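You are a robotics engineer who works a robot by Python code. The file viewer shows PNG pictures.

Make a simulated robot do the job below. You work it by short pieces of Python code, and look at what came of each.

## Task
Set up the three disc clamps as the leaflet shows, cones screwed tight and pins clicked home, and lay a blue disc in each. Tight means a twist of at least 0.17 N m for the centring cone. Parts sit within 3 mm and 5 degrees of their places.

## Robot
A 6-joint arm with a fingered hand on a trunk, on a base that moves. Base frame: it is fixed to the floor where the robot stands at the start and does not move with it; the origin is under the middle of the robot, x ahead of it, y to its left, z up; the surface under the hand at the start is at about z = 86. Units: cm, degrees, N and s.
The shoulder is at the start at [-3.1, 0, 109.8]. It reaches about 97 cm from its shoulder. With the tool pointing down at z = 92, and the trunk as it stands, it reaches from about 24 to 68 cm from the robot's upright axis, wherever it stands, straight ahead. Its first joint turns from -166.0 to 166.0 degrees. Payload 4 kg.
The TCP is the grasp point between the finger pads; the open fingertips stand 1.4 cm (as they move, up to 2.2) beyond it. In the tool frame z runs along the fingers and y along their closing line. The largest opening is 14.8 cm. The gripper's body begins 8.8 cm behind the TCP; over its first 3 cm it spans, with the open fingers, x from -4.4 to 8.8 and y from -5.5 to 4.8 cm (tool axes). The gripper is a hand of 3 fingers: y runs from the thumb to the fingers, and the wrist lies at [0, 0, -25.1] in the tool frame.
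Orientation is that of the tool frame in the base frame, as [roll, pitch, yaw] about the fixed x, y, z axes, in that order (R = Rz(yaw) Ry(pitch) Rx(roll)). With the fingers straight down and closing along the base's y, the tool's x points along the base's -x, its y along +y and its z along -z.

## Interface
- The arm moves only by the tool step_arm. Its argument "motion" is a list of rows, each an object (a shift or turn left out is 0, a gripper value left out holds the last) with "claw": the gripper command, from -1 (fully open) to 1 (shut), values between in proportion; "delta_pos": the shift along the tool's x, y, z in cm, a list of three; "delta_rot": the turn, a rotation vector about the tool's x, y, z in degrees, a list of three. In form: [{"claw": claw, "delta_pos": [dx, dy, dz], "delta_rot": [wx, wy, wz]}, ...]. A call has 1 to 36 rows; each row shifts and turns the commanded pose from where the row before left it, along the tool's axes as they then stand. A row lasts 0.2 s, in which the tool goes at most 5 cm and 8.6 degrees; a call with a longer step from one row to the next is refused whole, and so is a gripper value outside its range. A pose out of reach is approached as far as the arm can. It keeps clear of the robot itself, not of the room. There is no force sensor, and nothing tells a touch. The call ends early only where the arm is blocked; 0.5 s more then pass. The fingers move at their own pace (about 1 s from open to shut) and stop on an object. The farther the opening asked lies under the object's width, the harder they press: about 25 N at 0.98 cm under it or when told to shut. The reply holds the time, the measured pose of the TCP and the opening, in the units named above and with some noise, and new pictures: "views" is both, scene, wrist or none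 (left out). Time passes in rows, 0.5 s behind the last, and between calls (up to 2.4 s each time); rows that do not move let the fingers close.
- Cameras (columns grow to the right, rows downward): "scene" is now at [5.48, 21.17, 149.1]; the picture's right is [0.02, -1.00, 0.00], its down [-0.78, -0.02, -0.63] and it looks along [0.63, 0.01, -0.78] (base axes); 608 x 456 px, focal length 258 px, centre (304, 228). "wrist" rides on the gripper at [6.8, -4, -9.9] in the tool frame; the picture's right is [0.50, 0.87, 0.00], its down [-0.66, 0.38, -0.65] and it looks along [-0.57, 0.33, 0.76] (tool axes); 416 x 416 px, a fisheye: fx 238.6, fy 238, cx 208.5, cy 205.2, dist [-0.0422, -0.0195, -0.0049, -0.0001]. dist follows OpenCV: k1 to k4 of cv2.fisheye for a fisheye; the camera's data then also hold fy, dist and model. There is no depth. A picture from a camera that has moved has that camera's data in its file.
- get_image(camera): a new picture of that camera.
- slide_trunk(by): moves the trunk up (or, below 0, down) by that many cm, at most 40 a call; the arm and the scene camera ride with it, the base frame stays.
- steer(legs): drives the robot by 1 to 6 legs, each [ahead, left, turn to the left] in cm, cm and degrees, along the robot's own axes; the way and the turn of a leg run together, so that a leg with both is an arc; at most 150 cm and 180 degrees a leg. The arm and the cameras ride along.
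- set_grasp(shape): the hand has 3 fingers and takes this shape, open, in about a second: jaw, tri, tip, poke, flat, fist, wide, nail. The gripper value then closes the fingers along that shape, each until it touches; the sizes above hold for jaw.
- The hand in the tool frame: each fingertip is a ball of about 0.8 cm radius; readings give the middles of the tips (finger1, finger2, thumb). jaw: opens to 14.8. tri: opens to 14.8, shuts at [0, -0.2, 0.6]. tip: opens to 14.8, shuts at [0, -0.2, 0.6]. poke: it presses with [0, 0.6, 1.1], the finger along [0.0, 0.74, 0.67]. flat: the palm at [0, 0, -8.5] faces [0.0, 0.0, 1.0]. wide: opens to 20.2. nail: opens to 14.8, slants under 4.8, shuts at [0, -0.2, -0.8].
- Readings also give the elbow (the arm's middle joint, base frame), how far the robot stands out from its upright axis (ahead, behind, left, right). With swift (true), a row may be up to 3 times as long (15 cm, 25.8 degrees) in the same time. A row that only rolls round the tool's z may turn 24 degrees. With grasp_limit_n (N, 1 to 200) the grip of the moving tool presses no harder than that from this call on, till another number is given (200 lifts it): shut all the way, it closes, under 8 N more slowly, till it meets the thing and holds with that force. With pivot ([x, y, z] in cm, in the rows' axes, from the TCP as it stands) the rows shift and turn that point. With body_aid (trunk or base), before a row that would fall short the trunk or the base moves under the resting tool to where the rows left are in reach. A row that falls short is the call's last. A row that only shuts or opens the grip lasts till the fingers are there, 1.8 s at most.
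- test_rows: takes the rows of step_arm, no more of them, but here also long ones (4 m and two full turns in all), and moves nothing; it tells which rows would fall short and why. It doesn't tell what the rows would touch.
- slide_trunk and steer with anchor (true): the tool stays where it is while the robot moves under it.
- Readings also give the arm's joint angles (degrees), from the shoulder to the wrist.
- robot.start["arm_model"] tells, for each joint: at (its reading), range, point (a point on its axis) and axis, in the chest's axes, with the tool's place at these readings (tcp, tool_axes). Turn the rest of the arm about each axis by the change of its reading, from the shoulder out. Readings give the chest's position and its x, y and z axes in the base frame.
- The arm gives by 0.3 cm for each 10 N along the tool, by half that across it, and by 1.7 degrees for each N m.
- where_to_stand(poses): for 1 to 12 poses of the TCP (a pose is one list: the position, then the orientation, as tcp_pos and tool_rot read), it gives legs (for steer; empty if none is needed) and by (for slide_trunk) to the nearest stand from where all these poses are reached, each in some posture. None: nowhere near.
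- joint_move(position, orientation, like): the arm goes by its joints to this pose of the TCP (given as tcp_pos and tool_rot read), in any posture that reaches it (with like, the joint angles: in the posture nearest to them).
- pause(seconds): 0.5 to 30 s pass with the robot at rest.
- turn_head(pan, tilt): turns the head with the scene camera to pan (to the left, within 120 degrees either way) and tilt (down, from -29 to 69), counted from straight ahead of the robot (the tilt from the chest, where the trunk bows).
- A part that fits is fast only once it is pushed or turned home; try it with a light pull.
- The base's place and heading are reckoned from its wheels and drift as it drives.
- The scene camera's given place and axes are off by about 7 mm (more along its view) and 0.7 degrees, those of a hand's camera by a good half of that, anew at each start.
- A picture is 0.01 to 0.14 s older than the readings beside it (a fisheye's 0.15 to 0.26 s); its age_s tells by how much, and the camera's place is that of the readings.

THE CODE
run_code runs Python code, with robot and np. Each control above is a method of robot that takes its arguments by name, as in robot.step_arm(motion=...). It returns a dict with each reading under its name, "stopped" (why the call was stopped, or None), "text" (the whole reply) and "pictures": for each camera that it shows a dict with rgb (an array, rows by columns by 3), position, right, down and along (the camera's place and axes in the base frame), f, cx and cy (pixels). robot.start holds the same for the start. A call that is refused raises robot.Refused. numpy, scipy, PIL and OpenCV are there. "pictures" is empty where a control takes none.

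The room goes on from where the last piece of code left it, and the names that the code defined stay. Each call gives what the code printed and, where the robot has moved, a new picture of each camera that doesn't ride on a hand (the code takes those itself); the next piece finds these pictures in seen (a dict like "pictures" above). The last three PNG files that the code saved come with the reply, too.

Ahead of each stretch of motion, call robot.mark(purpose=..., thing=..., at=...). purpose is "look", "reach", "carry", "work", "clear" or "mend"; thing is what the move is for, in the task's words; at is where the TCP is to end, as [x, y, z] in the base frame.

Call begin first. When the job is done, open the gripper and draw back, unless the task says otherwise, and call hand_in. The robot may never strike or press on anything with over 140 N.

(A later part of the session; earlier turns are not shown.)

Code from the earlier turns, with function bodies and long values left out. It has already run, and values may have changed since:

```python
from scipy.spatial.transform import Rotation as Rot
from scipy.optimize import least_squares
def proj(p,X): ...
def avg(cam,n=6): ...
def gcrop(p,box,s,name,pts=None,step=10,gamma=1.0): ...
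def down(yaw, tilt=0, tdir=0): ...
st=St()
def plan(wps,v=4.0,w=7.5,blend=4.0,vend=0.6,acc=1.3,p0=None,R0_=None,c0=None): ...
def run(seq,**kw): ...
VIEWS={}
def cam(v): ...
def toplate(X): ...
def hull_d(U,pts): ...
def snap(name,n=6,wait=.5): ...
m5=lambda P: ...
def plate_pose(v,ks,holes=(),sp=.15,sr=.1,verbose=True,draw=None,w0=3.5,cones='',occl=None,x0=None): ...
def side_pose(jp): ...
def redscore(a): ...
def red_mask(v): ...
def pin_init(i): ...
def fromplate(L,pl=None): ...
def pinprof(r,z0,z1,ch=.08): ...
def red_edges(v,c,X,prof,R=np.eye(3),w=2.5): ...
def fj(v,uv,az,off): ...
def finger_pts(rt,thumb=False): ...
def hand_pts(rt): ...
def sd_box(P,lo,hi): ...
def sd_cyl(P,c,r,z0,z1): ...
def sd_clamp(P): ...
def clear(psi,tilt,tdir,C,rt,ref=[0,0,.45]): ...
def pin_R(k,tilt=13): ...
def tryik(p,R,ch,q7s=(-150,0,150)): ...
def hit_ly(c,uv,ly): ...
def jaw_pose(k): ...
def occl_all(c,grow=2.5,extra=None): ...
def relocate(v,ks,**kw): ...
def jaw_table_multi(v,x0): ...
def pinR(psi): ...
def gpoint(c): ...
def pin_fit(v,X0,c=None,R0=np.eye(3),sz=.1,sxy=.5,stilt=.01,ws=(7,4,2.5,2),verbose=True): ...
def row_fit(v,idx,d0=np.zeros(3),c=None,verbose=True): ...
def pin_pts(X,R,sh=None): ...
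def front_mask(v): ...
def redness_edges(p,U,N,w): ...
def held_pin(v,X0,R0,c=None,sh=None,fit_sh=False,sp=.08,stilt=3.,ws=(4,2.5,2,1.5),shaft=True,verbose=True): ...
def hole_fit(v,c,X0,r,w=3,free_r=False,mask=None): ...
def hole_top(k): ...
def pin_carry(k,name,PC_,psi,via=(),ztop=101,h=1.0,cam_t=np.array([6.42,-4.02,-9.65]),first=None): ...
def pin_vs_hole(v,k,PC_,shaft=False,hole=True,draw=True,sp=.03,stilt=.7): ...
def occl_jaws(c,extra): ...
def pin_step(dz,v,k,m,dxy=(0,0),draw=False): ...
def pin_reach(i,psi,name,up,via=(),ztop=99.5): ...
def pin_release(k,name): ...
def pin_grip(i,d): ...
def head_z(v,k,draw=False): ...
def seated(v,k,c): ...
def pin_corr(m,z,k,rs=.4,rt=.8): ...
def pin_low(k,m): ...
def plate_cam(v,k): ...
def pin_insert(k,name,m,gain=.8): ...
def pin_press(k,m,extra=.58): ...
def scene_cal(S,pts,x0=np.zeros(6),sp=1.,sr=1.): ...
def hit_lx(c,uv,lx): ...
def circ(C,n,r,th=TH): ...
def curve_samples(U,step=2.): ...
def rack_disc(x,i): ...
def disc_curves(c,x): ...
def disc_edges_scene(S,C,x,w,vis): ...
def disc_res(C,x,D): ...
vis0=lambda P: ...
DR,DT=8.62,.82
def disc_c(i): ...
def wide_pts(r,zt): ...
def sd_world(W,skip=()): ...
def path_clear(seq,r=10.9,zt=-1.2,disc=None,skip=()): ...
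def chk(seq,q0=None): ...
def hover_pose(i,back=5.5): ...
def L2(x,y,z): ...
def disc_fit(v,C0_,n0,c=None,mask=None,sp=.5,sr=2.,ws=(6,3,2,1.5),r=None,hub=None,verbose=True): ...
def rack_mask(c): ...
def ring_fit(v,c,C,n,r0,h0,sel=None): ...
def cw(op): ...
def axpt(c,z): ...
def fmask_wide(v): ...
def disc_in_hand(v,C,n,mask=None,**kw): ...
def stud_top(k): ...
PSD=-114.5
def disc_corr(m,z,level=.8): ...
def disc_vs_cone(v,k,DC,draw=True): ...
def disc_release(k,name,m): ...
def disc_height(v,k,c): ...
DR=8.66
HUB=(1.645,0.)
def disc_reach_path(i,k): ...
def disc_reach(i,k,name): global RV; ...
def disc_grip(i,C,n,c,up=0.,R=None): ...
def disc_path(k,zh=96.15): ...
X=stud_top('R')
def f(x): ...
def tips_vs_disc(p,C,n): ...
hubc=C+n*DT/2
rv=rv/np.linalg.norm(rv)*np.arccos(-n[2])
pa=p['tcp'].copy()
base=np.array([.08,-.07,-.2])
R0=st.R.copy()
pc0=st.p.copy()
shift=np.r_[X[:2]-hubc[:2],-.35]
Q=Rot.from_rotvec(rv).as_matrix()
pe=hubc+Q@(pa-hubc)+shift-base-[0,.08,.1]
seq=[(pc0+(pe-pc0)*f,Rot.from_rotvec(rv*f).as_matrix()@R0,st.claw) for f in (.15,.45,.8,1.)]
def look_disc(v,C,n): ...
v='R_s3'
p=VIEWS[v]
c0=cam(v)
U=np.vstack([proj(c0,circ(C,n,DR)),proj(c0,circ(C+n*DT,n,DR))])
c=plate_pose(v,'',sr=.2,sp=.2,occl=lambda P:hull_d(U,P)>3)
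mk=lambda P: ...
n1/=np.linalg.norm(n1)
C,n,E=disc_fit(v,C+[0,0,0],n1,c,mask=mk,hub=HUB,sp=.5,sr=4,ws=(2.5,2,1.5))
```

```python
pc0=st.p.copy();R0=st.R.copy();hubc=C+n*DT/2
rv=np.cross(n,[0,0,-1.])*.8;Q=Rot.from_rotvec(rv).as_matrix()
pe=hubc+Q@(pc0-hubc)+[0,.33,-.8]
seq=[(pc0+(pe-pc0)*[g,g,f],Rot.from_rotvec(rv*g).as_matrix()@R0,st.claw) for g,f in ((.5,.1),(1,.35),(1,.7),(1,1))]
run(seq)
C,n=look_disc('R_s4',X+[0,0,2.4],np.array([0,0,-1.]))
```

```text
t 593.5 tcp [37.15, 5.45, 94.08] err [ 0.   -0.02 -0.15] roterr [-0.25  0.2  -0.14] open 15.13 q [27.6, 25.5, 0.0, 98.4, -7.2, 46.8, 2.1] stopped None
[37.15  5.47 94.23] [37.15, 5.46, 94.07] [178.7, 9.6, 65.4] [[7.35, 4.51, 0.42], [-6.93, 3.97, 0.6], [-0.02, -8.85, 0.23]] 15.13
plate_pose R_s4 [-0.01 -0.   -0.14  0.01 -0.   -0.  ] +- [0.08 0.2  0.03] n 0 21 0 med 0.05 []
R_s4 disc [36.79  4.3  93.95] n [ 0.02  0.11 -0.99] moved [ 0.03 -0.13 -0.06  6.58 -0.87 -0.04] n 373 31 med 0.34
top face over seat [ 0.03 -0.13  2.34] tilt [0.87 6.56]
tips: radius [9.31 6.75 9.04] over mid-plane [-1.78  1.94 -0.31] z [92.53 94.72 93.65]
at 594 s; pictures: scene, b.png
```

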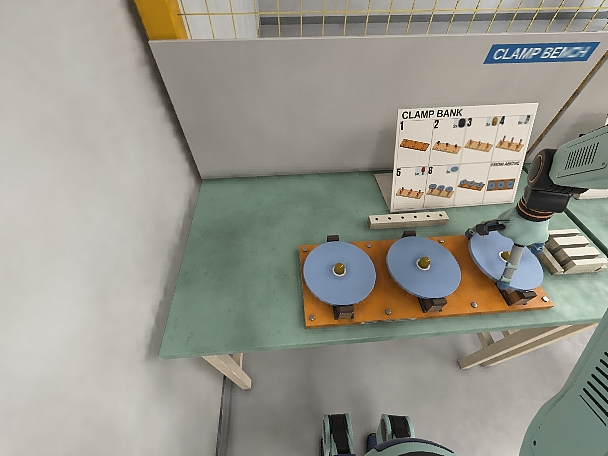

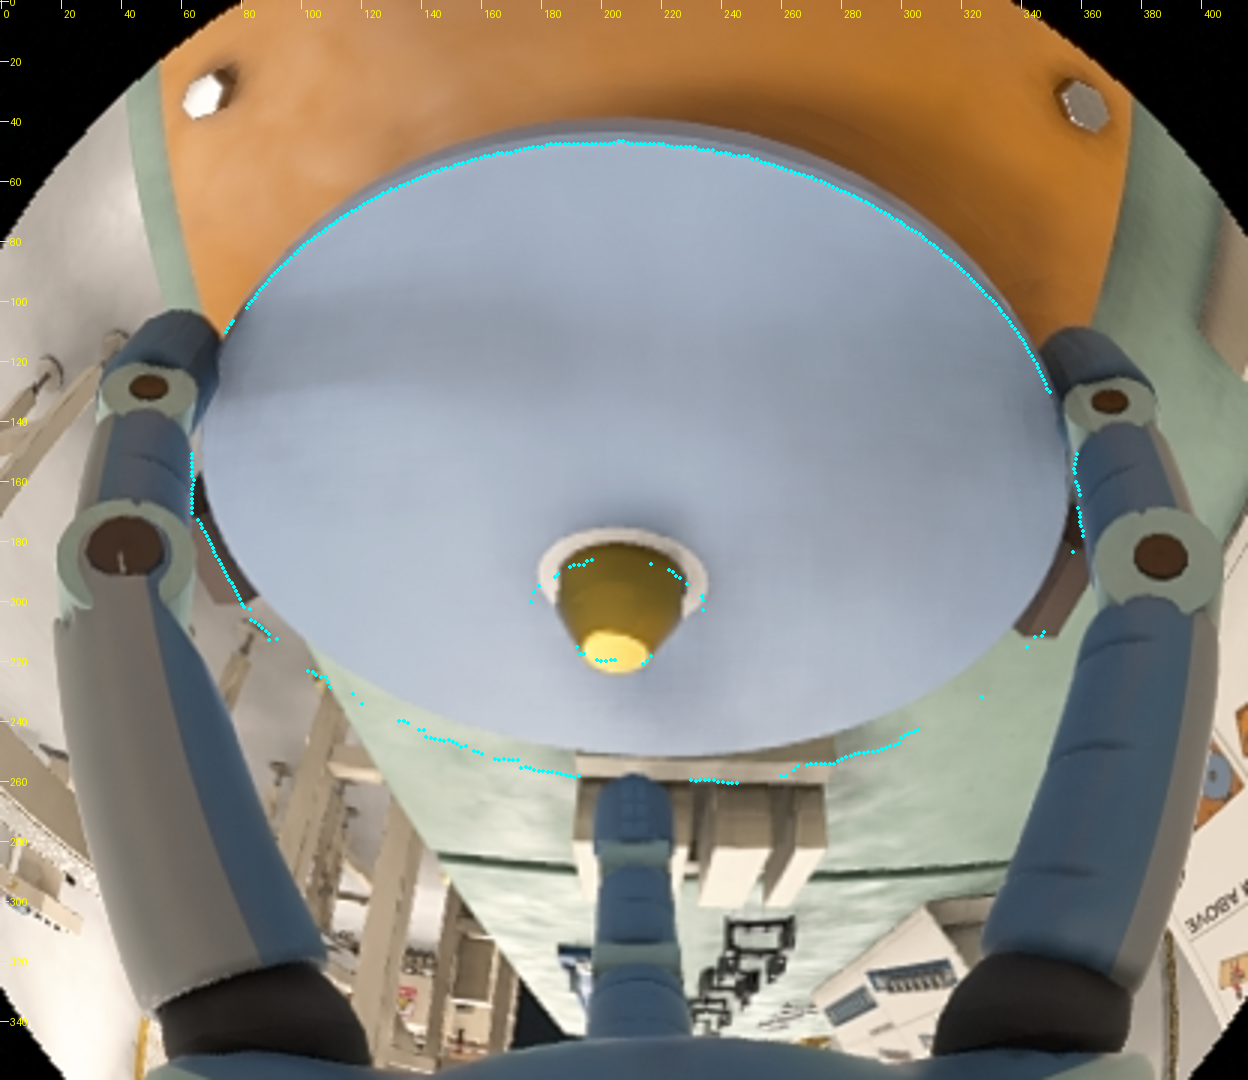

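```python
v='R_s4';p=VIEWS[v];c0=cam(v)
c=plate_pose(v,'',sr=.2,sp=.2,occl=lambda P:hull_d(U,P)>3)
pts=np.array([[208,39],[150,48.5],[100,78],[300,69],[335,106],[356,165],[338,207],[300,233],[240,251],[160,243],[110,219],[82,193],[67,155]],float)
hub=np.array([[179,190],[236,193],[205,175.3]],float)
def f(x):
    n=Rot.from_rotvec(np.r_[x[3:5],0]).apply([0,0,-1.]);C=X+x[:3]
    U=np.vstack([proj(c,circ(C,n,DR)),proj(c,circ(C+n*DT,n,DR))])
    return np.r_[hull_d(U,pts),hull_d(proj(c,circ(C,n,1.635)),hub)*2]
s_=least_squares(f,[0,0,2,0.05,0]);x=s_.x;print(x,np.degrees(x[3:]),s_.fun)
n=Rot.from_rotvec(np.r_[x[3:5],0]).apply([0,0,-1.]);C=X+x[:3]
C,n,E=disc_fit(v,C,n,c,mask=fmask_wide(v),sp=.1,sr=1,ws=(2,1.5))
print('top face over seat',C-X,'tilt',np.degrees(n[:2]));T=tips_vs_disc(p,C,n);print([toplate(t) for t in T])
gcrop(VIEWS[v],(0,0,416,360),3,'b.png',gamma=.8,step=20,pts=E)
s=avg('scene',8)
gcrop(s,(450,190,590,320),8,'a.png',gamma=.8,step=10)
```

```text
plate_pose R_s4 [-0.01 -0.   -0.14  0.01 -0.   -0.  ] +- [0.08 0.2  0.03] n 0 21 0 med 0.05 []
[0.02 0.05 1.64 0.12 0.  ] [6.81 0.28] [ 0.75  0.4   0.79 -1.06 -2.    0.87  0.65 -1.57  0.6   0.32 -0.39  0.16 -0.26  0.42  1.28 -0.13]
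R_s4 disc [36.79  4.54 93.28] n [-0.    0.12 -0.99] moved [ 0.02  0.05  0.03 -0.11 -0.08 -0.01] n 480 0 med 0.13
top face over seat [0.03 0.1  1.67] tilt [-0.2   6.69]
tips: radius [9.25 6.9  8.95] over mid-plane [-0.96  2.67  0.22] z [92.53 94.72 93.65]
[array([  8.01, -16.07,  92.53]), array([  0.46, -28.  ,  94.72]), array([ -7.2 , -15.66,  93.65])]
at 594 s; pictures: b.png, a.png
```

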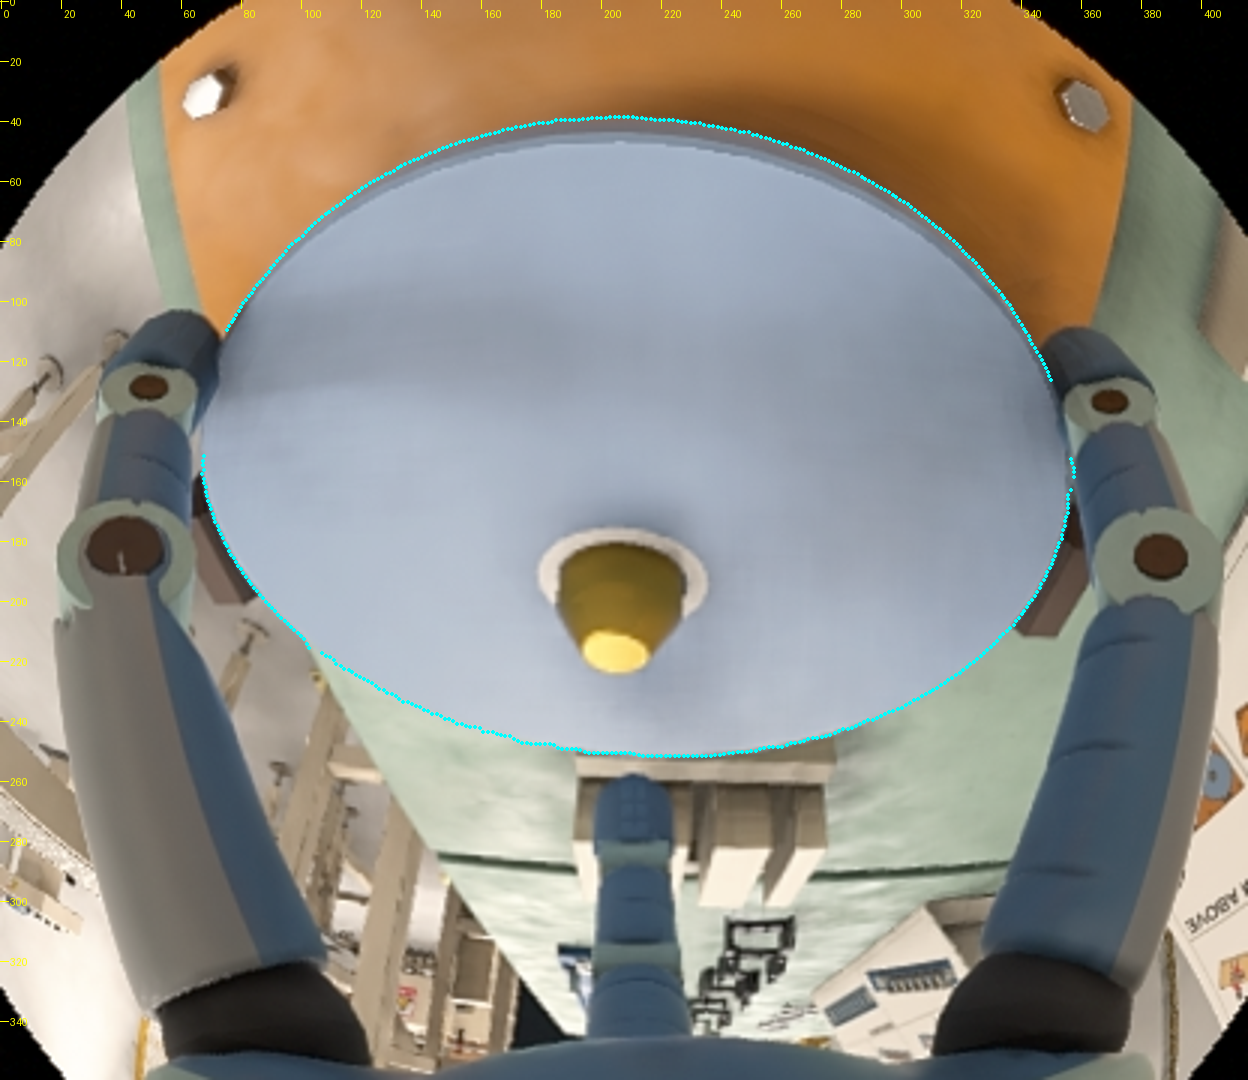

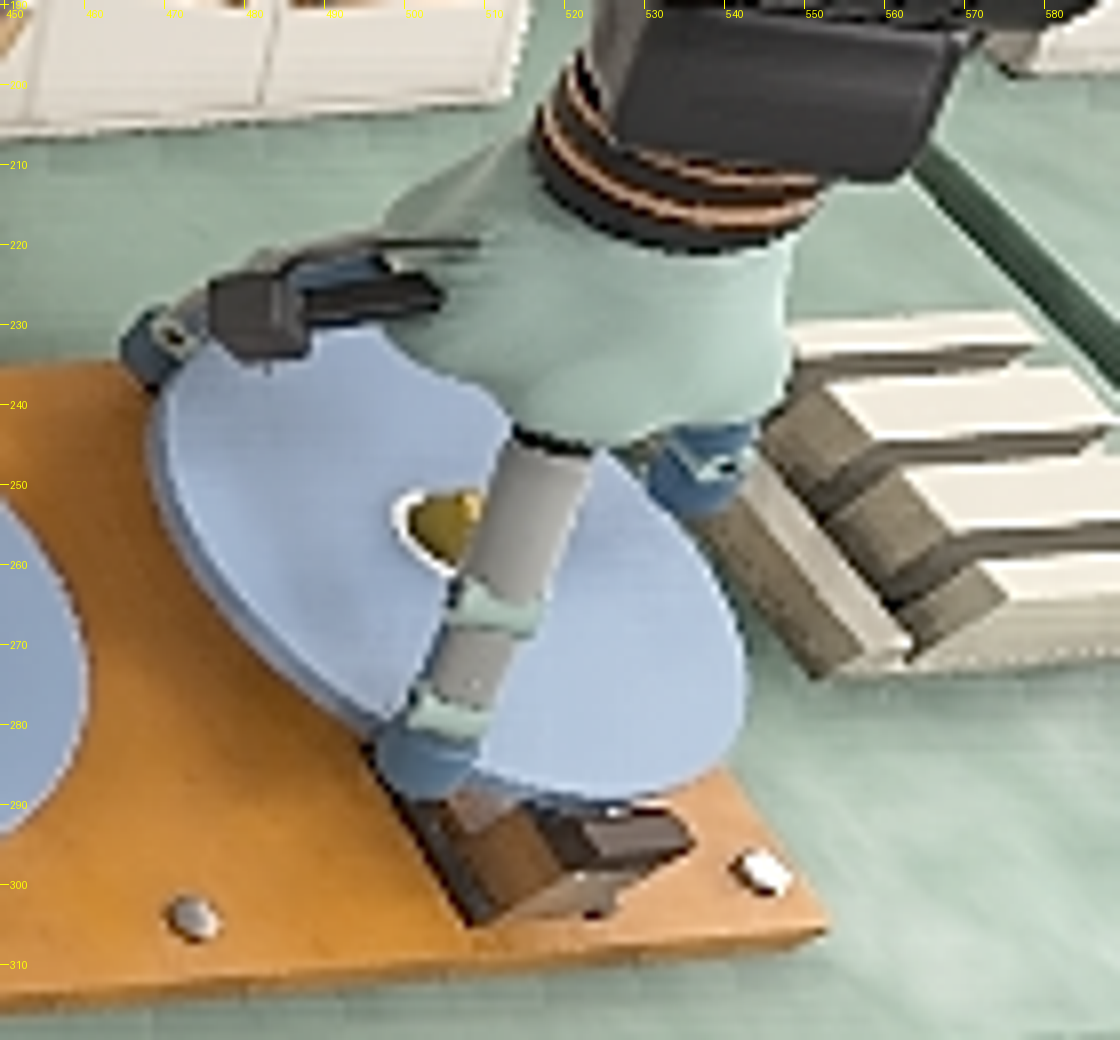

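```python
pc0=st.p.copy()
run([(pc0+[0,0,-1.25*f],st.R,st.claw) for f in (.2,.5,.8,1.)])
assert np.array(st.r['tcp_pos'])[2]-st.p[2]<.3
robot.mark(purpose='clear',thing='disc 3',at=[st.p[0],st.p[1],101])
run([(st.p,st.R,cw(17.8)),(st.p,st.R,cw(19.6))])
C,n=look_disc('R_dr',X+[0,0,.92],np.array([0,0,-1.]))
```

```text
t 595.0 tcp [37.21, 5.64, 92.87] err [ 0.06  0.17 -0.11] roterr [-0.25  0.2  -0.14] open 15.13 q [27.5, 26.6, 0.0, 98.8, -7.5, 45.3, 2.5] stopped None
t 596.7 tcp [37.24, 5.46, 92.86] err [ 0.09 -0.01 -0.12] roterr [-0.29  0.11 -0.03] open 19.48 q [27.6, 26.7, 0.0, 98.8, -7.5, 45.0, 2.5] stopped None
[37.15  5.47 92.98] [37.24, 5.46, 92.85] [178.6, 9.6, 65.5] [[9.1, 5.33, -0.9], [-9.23, 5.23, -0.97], [0.11, -10.67, -1.08]] 19.49
plate_pose R_dr [ 0.    0.   -0.02 -0.01  0.01 -0.  ] +- [0.08 0.2  0.03] n 0 28 0 med 0.07 []
R_dr disc [36.81  4.43 92.55] n [-0.  0. -1.] moved [ 0.05 -0.    0.02  0.02  0.09  0.  ] n 455 79 med 0.17
top face over seat [ 0.05 -0.    0.94] tilt [-0.09  0.02]
tips: radius [11.54  9.36 10.81] over mid-plane [0.22 3.33 1.48] z [92.35 95.47 93.64]
at 597 s; pictures: scene, b.png
```

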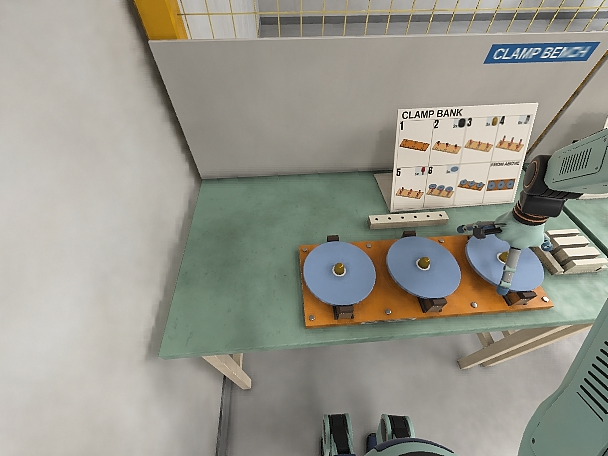

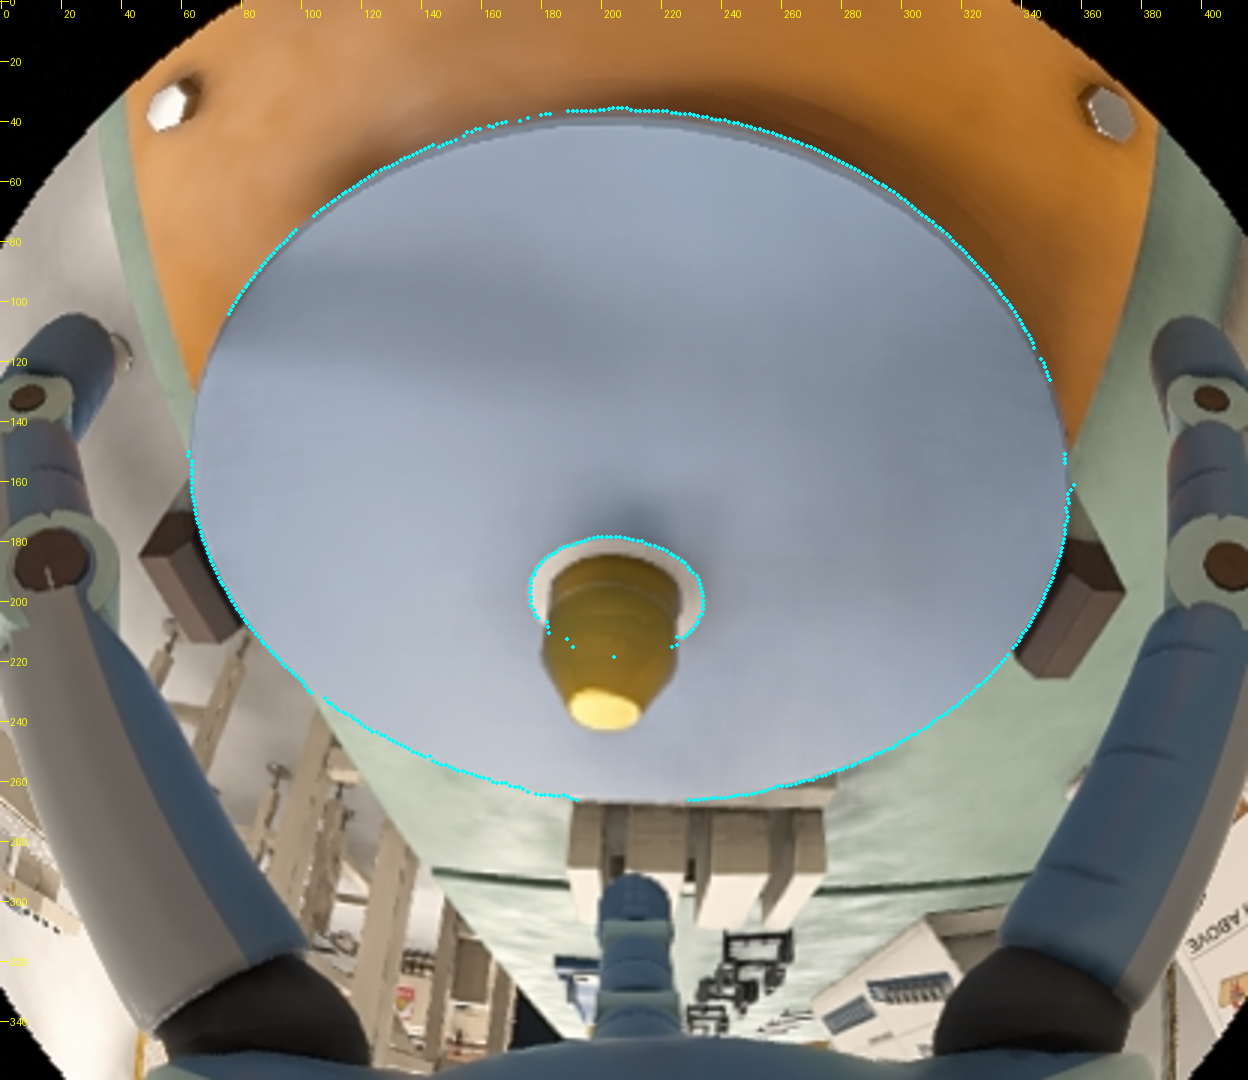

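```python
DISC_ON=['L','M','R']
pe=st.p+[-5,-4,19]
robot.mark(purpose='clear',thing='disc 3',at=list(pe))
seq=plan([(st.p+[0,0,8],None,cw(20.2)),(pe,down(PSD,0)if False else st.R,cw(20.2))],blend=5,v=4.,vend=.5);chk(seq);print(path_clear(seq[1:]))
run(seq,grasp_limit_n=200)
p=snap('final');gcrop(p,(0,0,416,416),3,'b.png',gamma=.8,step=40)
s=avg('scene',10);gcrop(s,(280,90,608,340),4,'a.png',gamma=.9,step=40)
```

```text
rows 9 err 0.00 min [  34.   10.    0.   92.   12.   40. -138.] max [  44.   23.    0.  103.   14.   66. -132.] end [  44.   10.    0.   92.   12.   66. -138.] step [2. 3. 0. 2. 1. 5. 2.]
{}
t 599.5 tcp [32.26, 1.34, 111.76] err [ 0.11 -0.13 -0.22] roterr [-0.15 -0.07 -0.11] open 20.1 q [36.5, 11.9, 0.0, 89.4, -4.0, 68.3, -10.2] stopped None
at 600 s; pictures: scene, b.png, a.png
```

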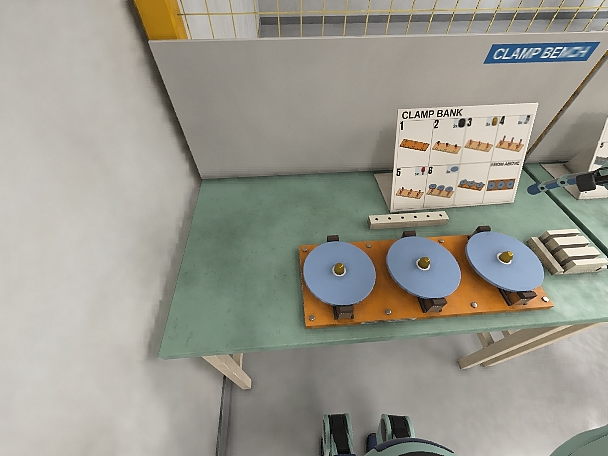

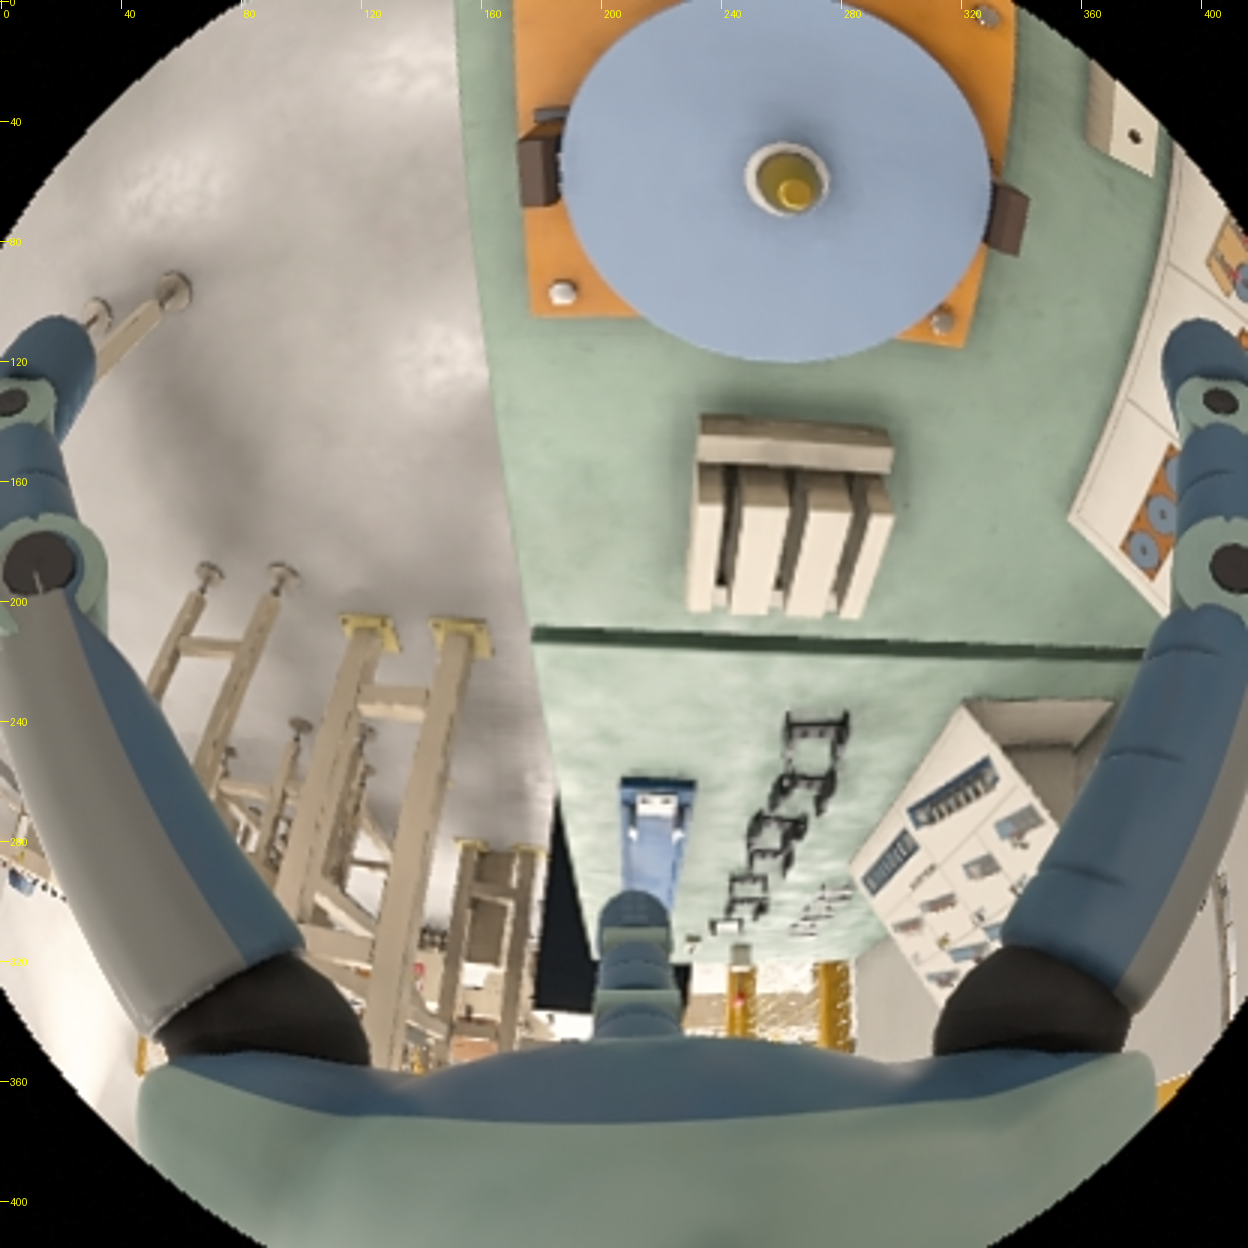

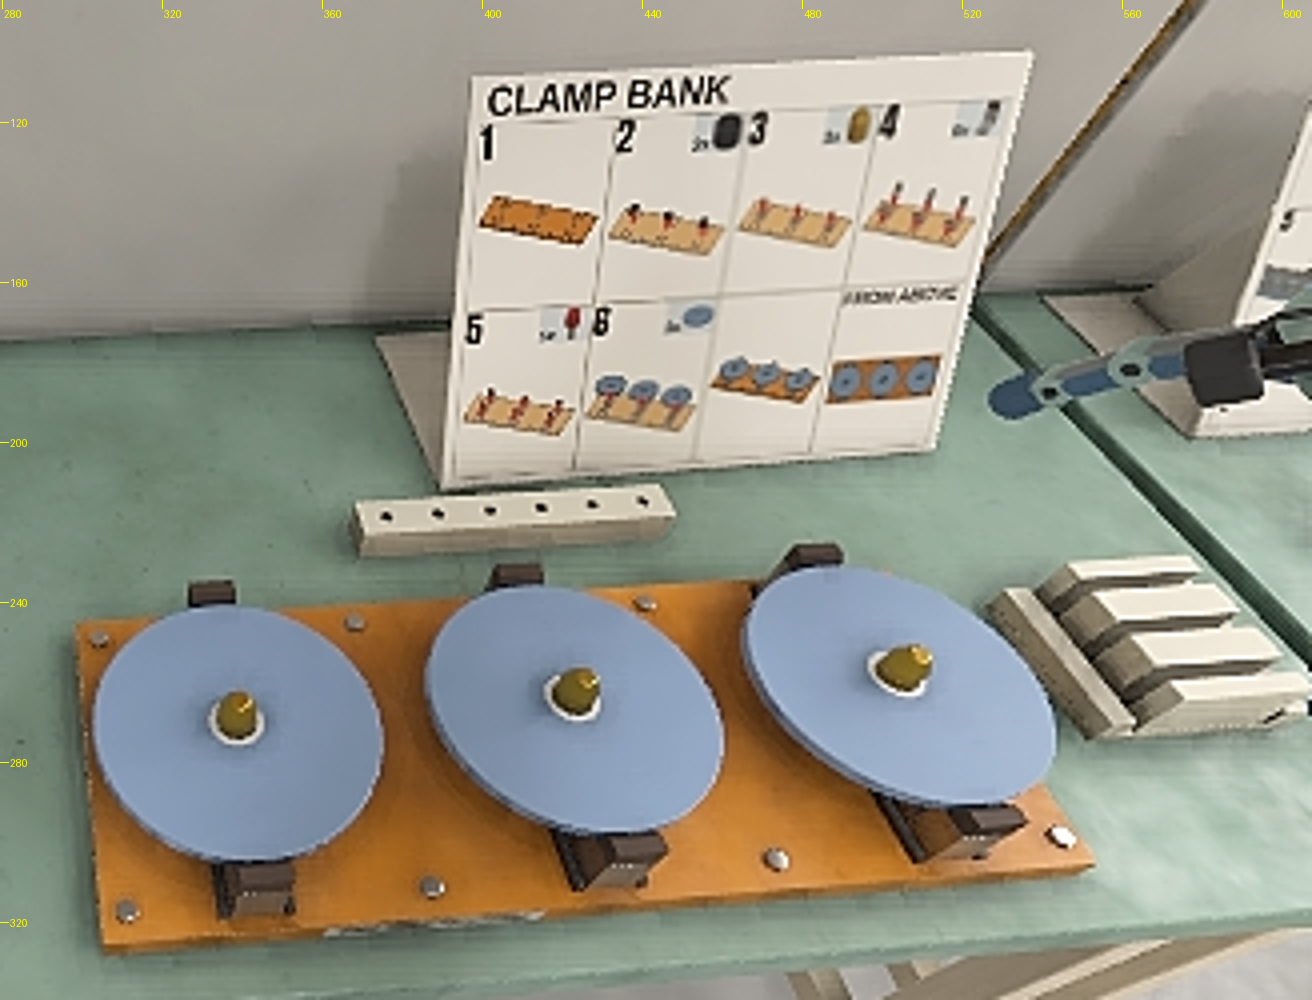

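Request:
hand_in()

```text
Handed in.
```

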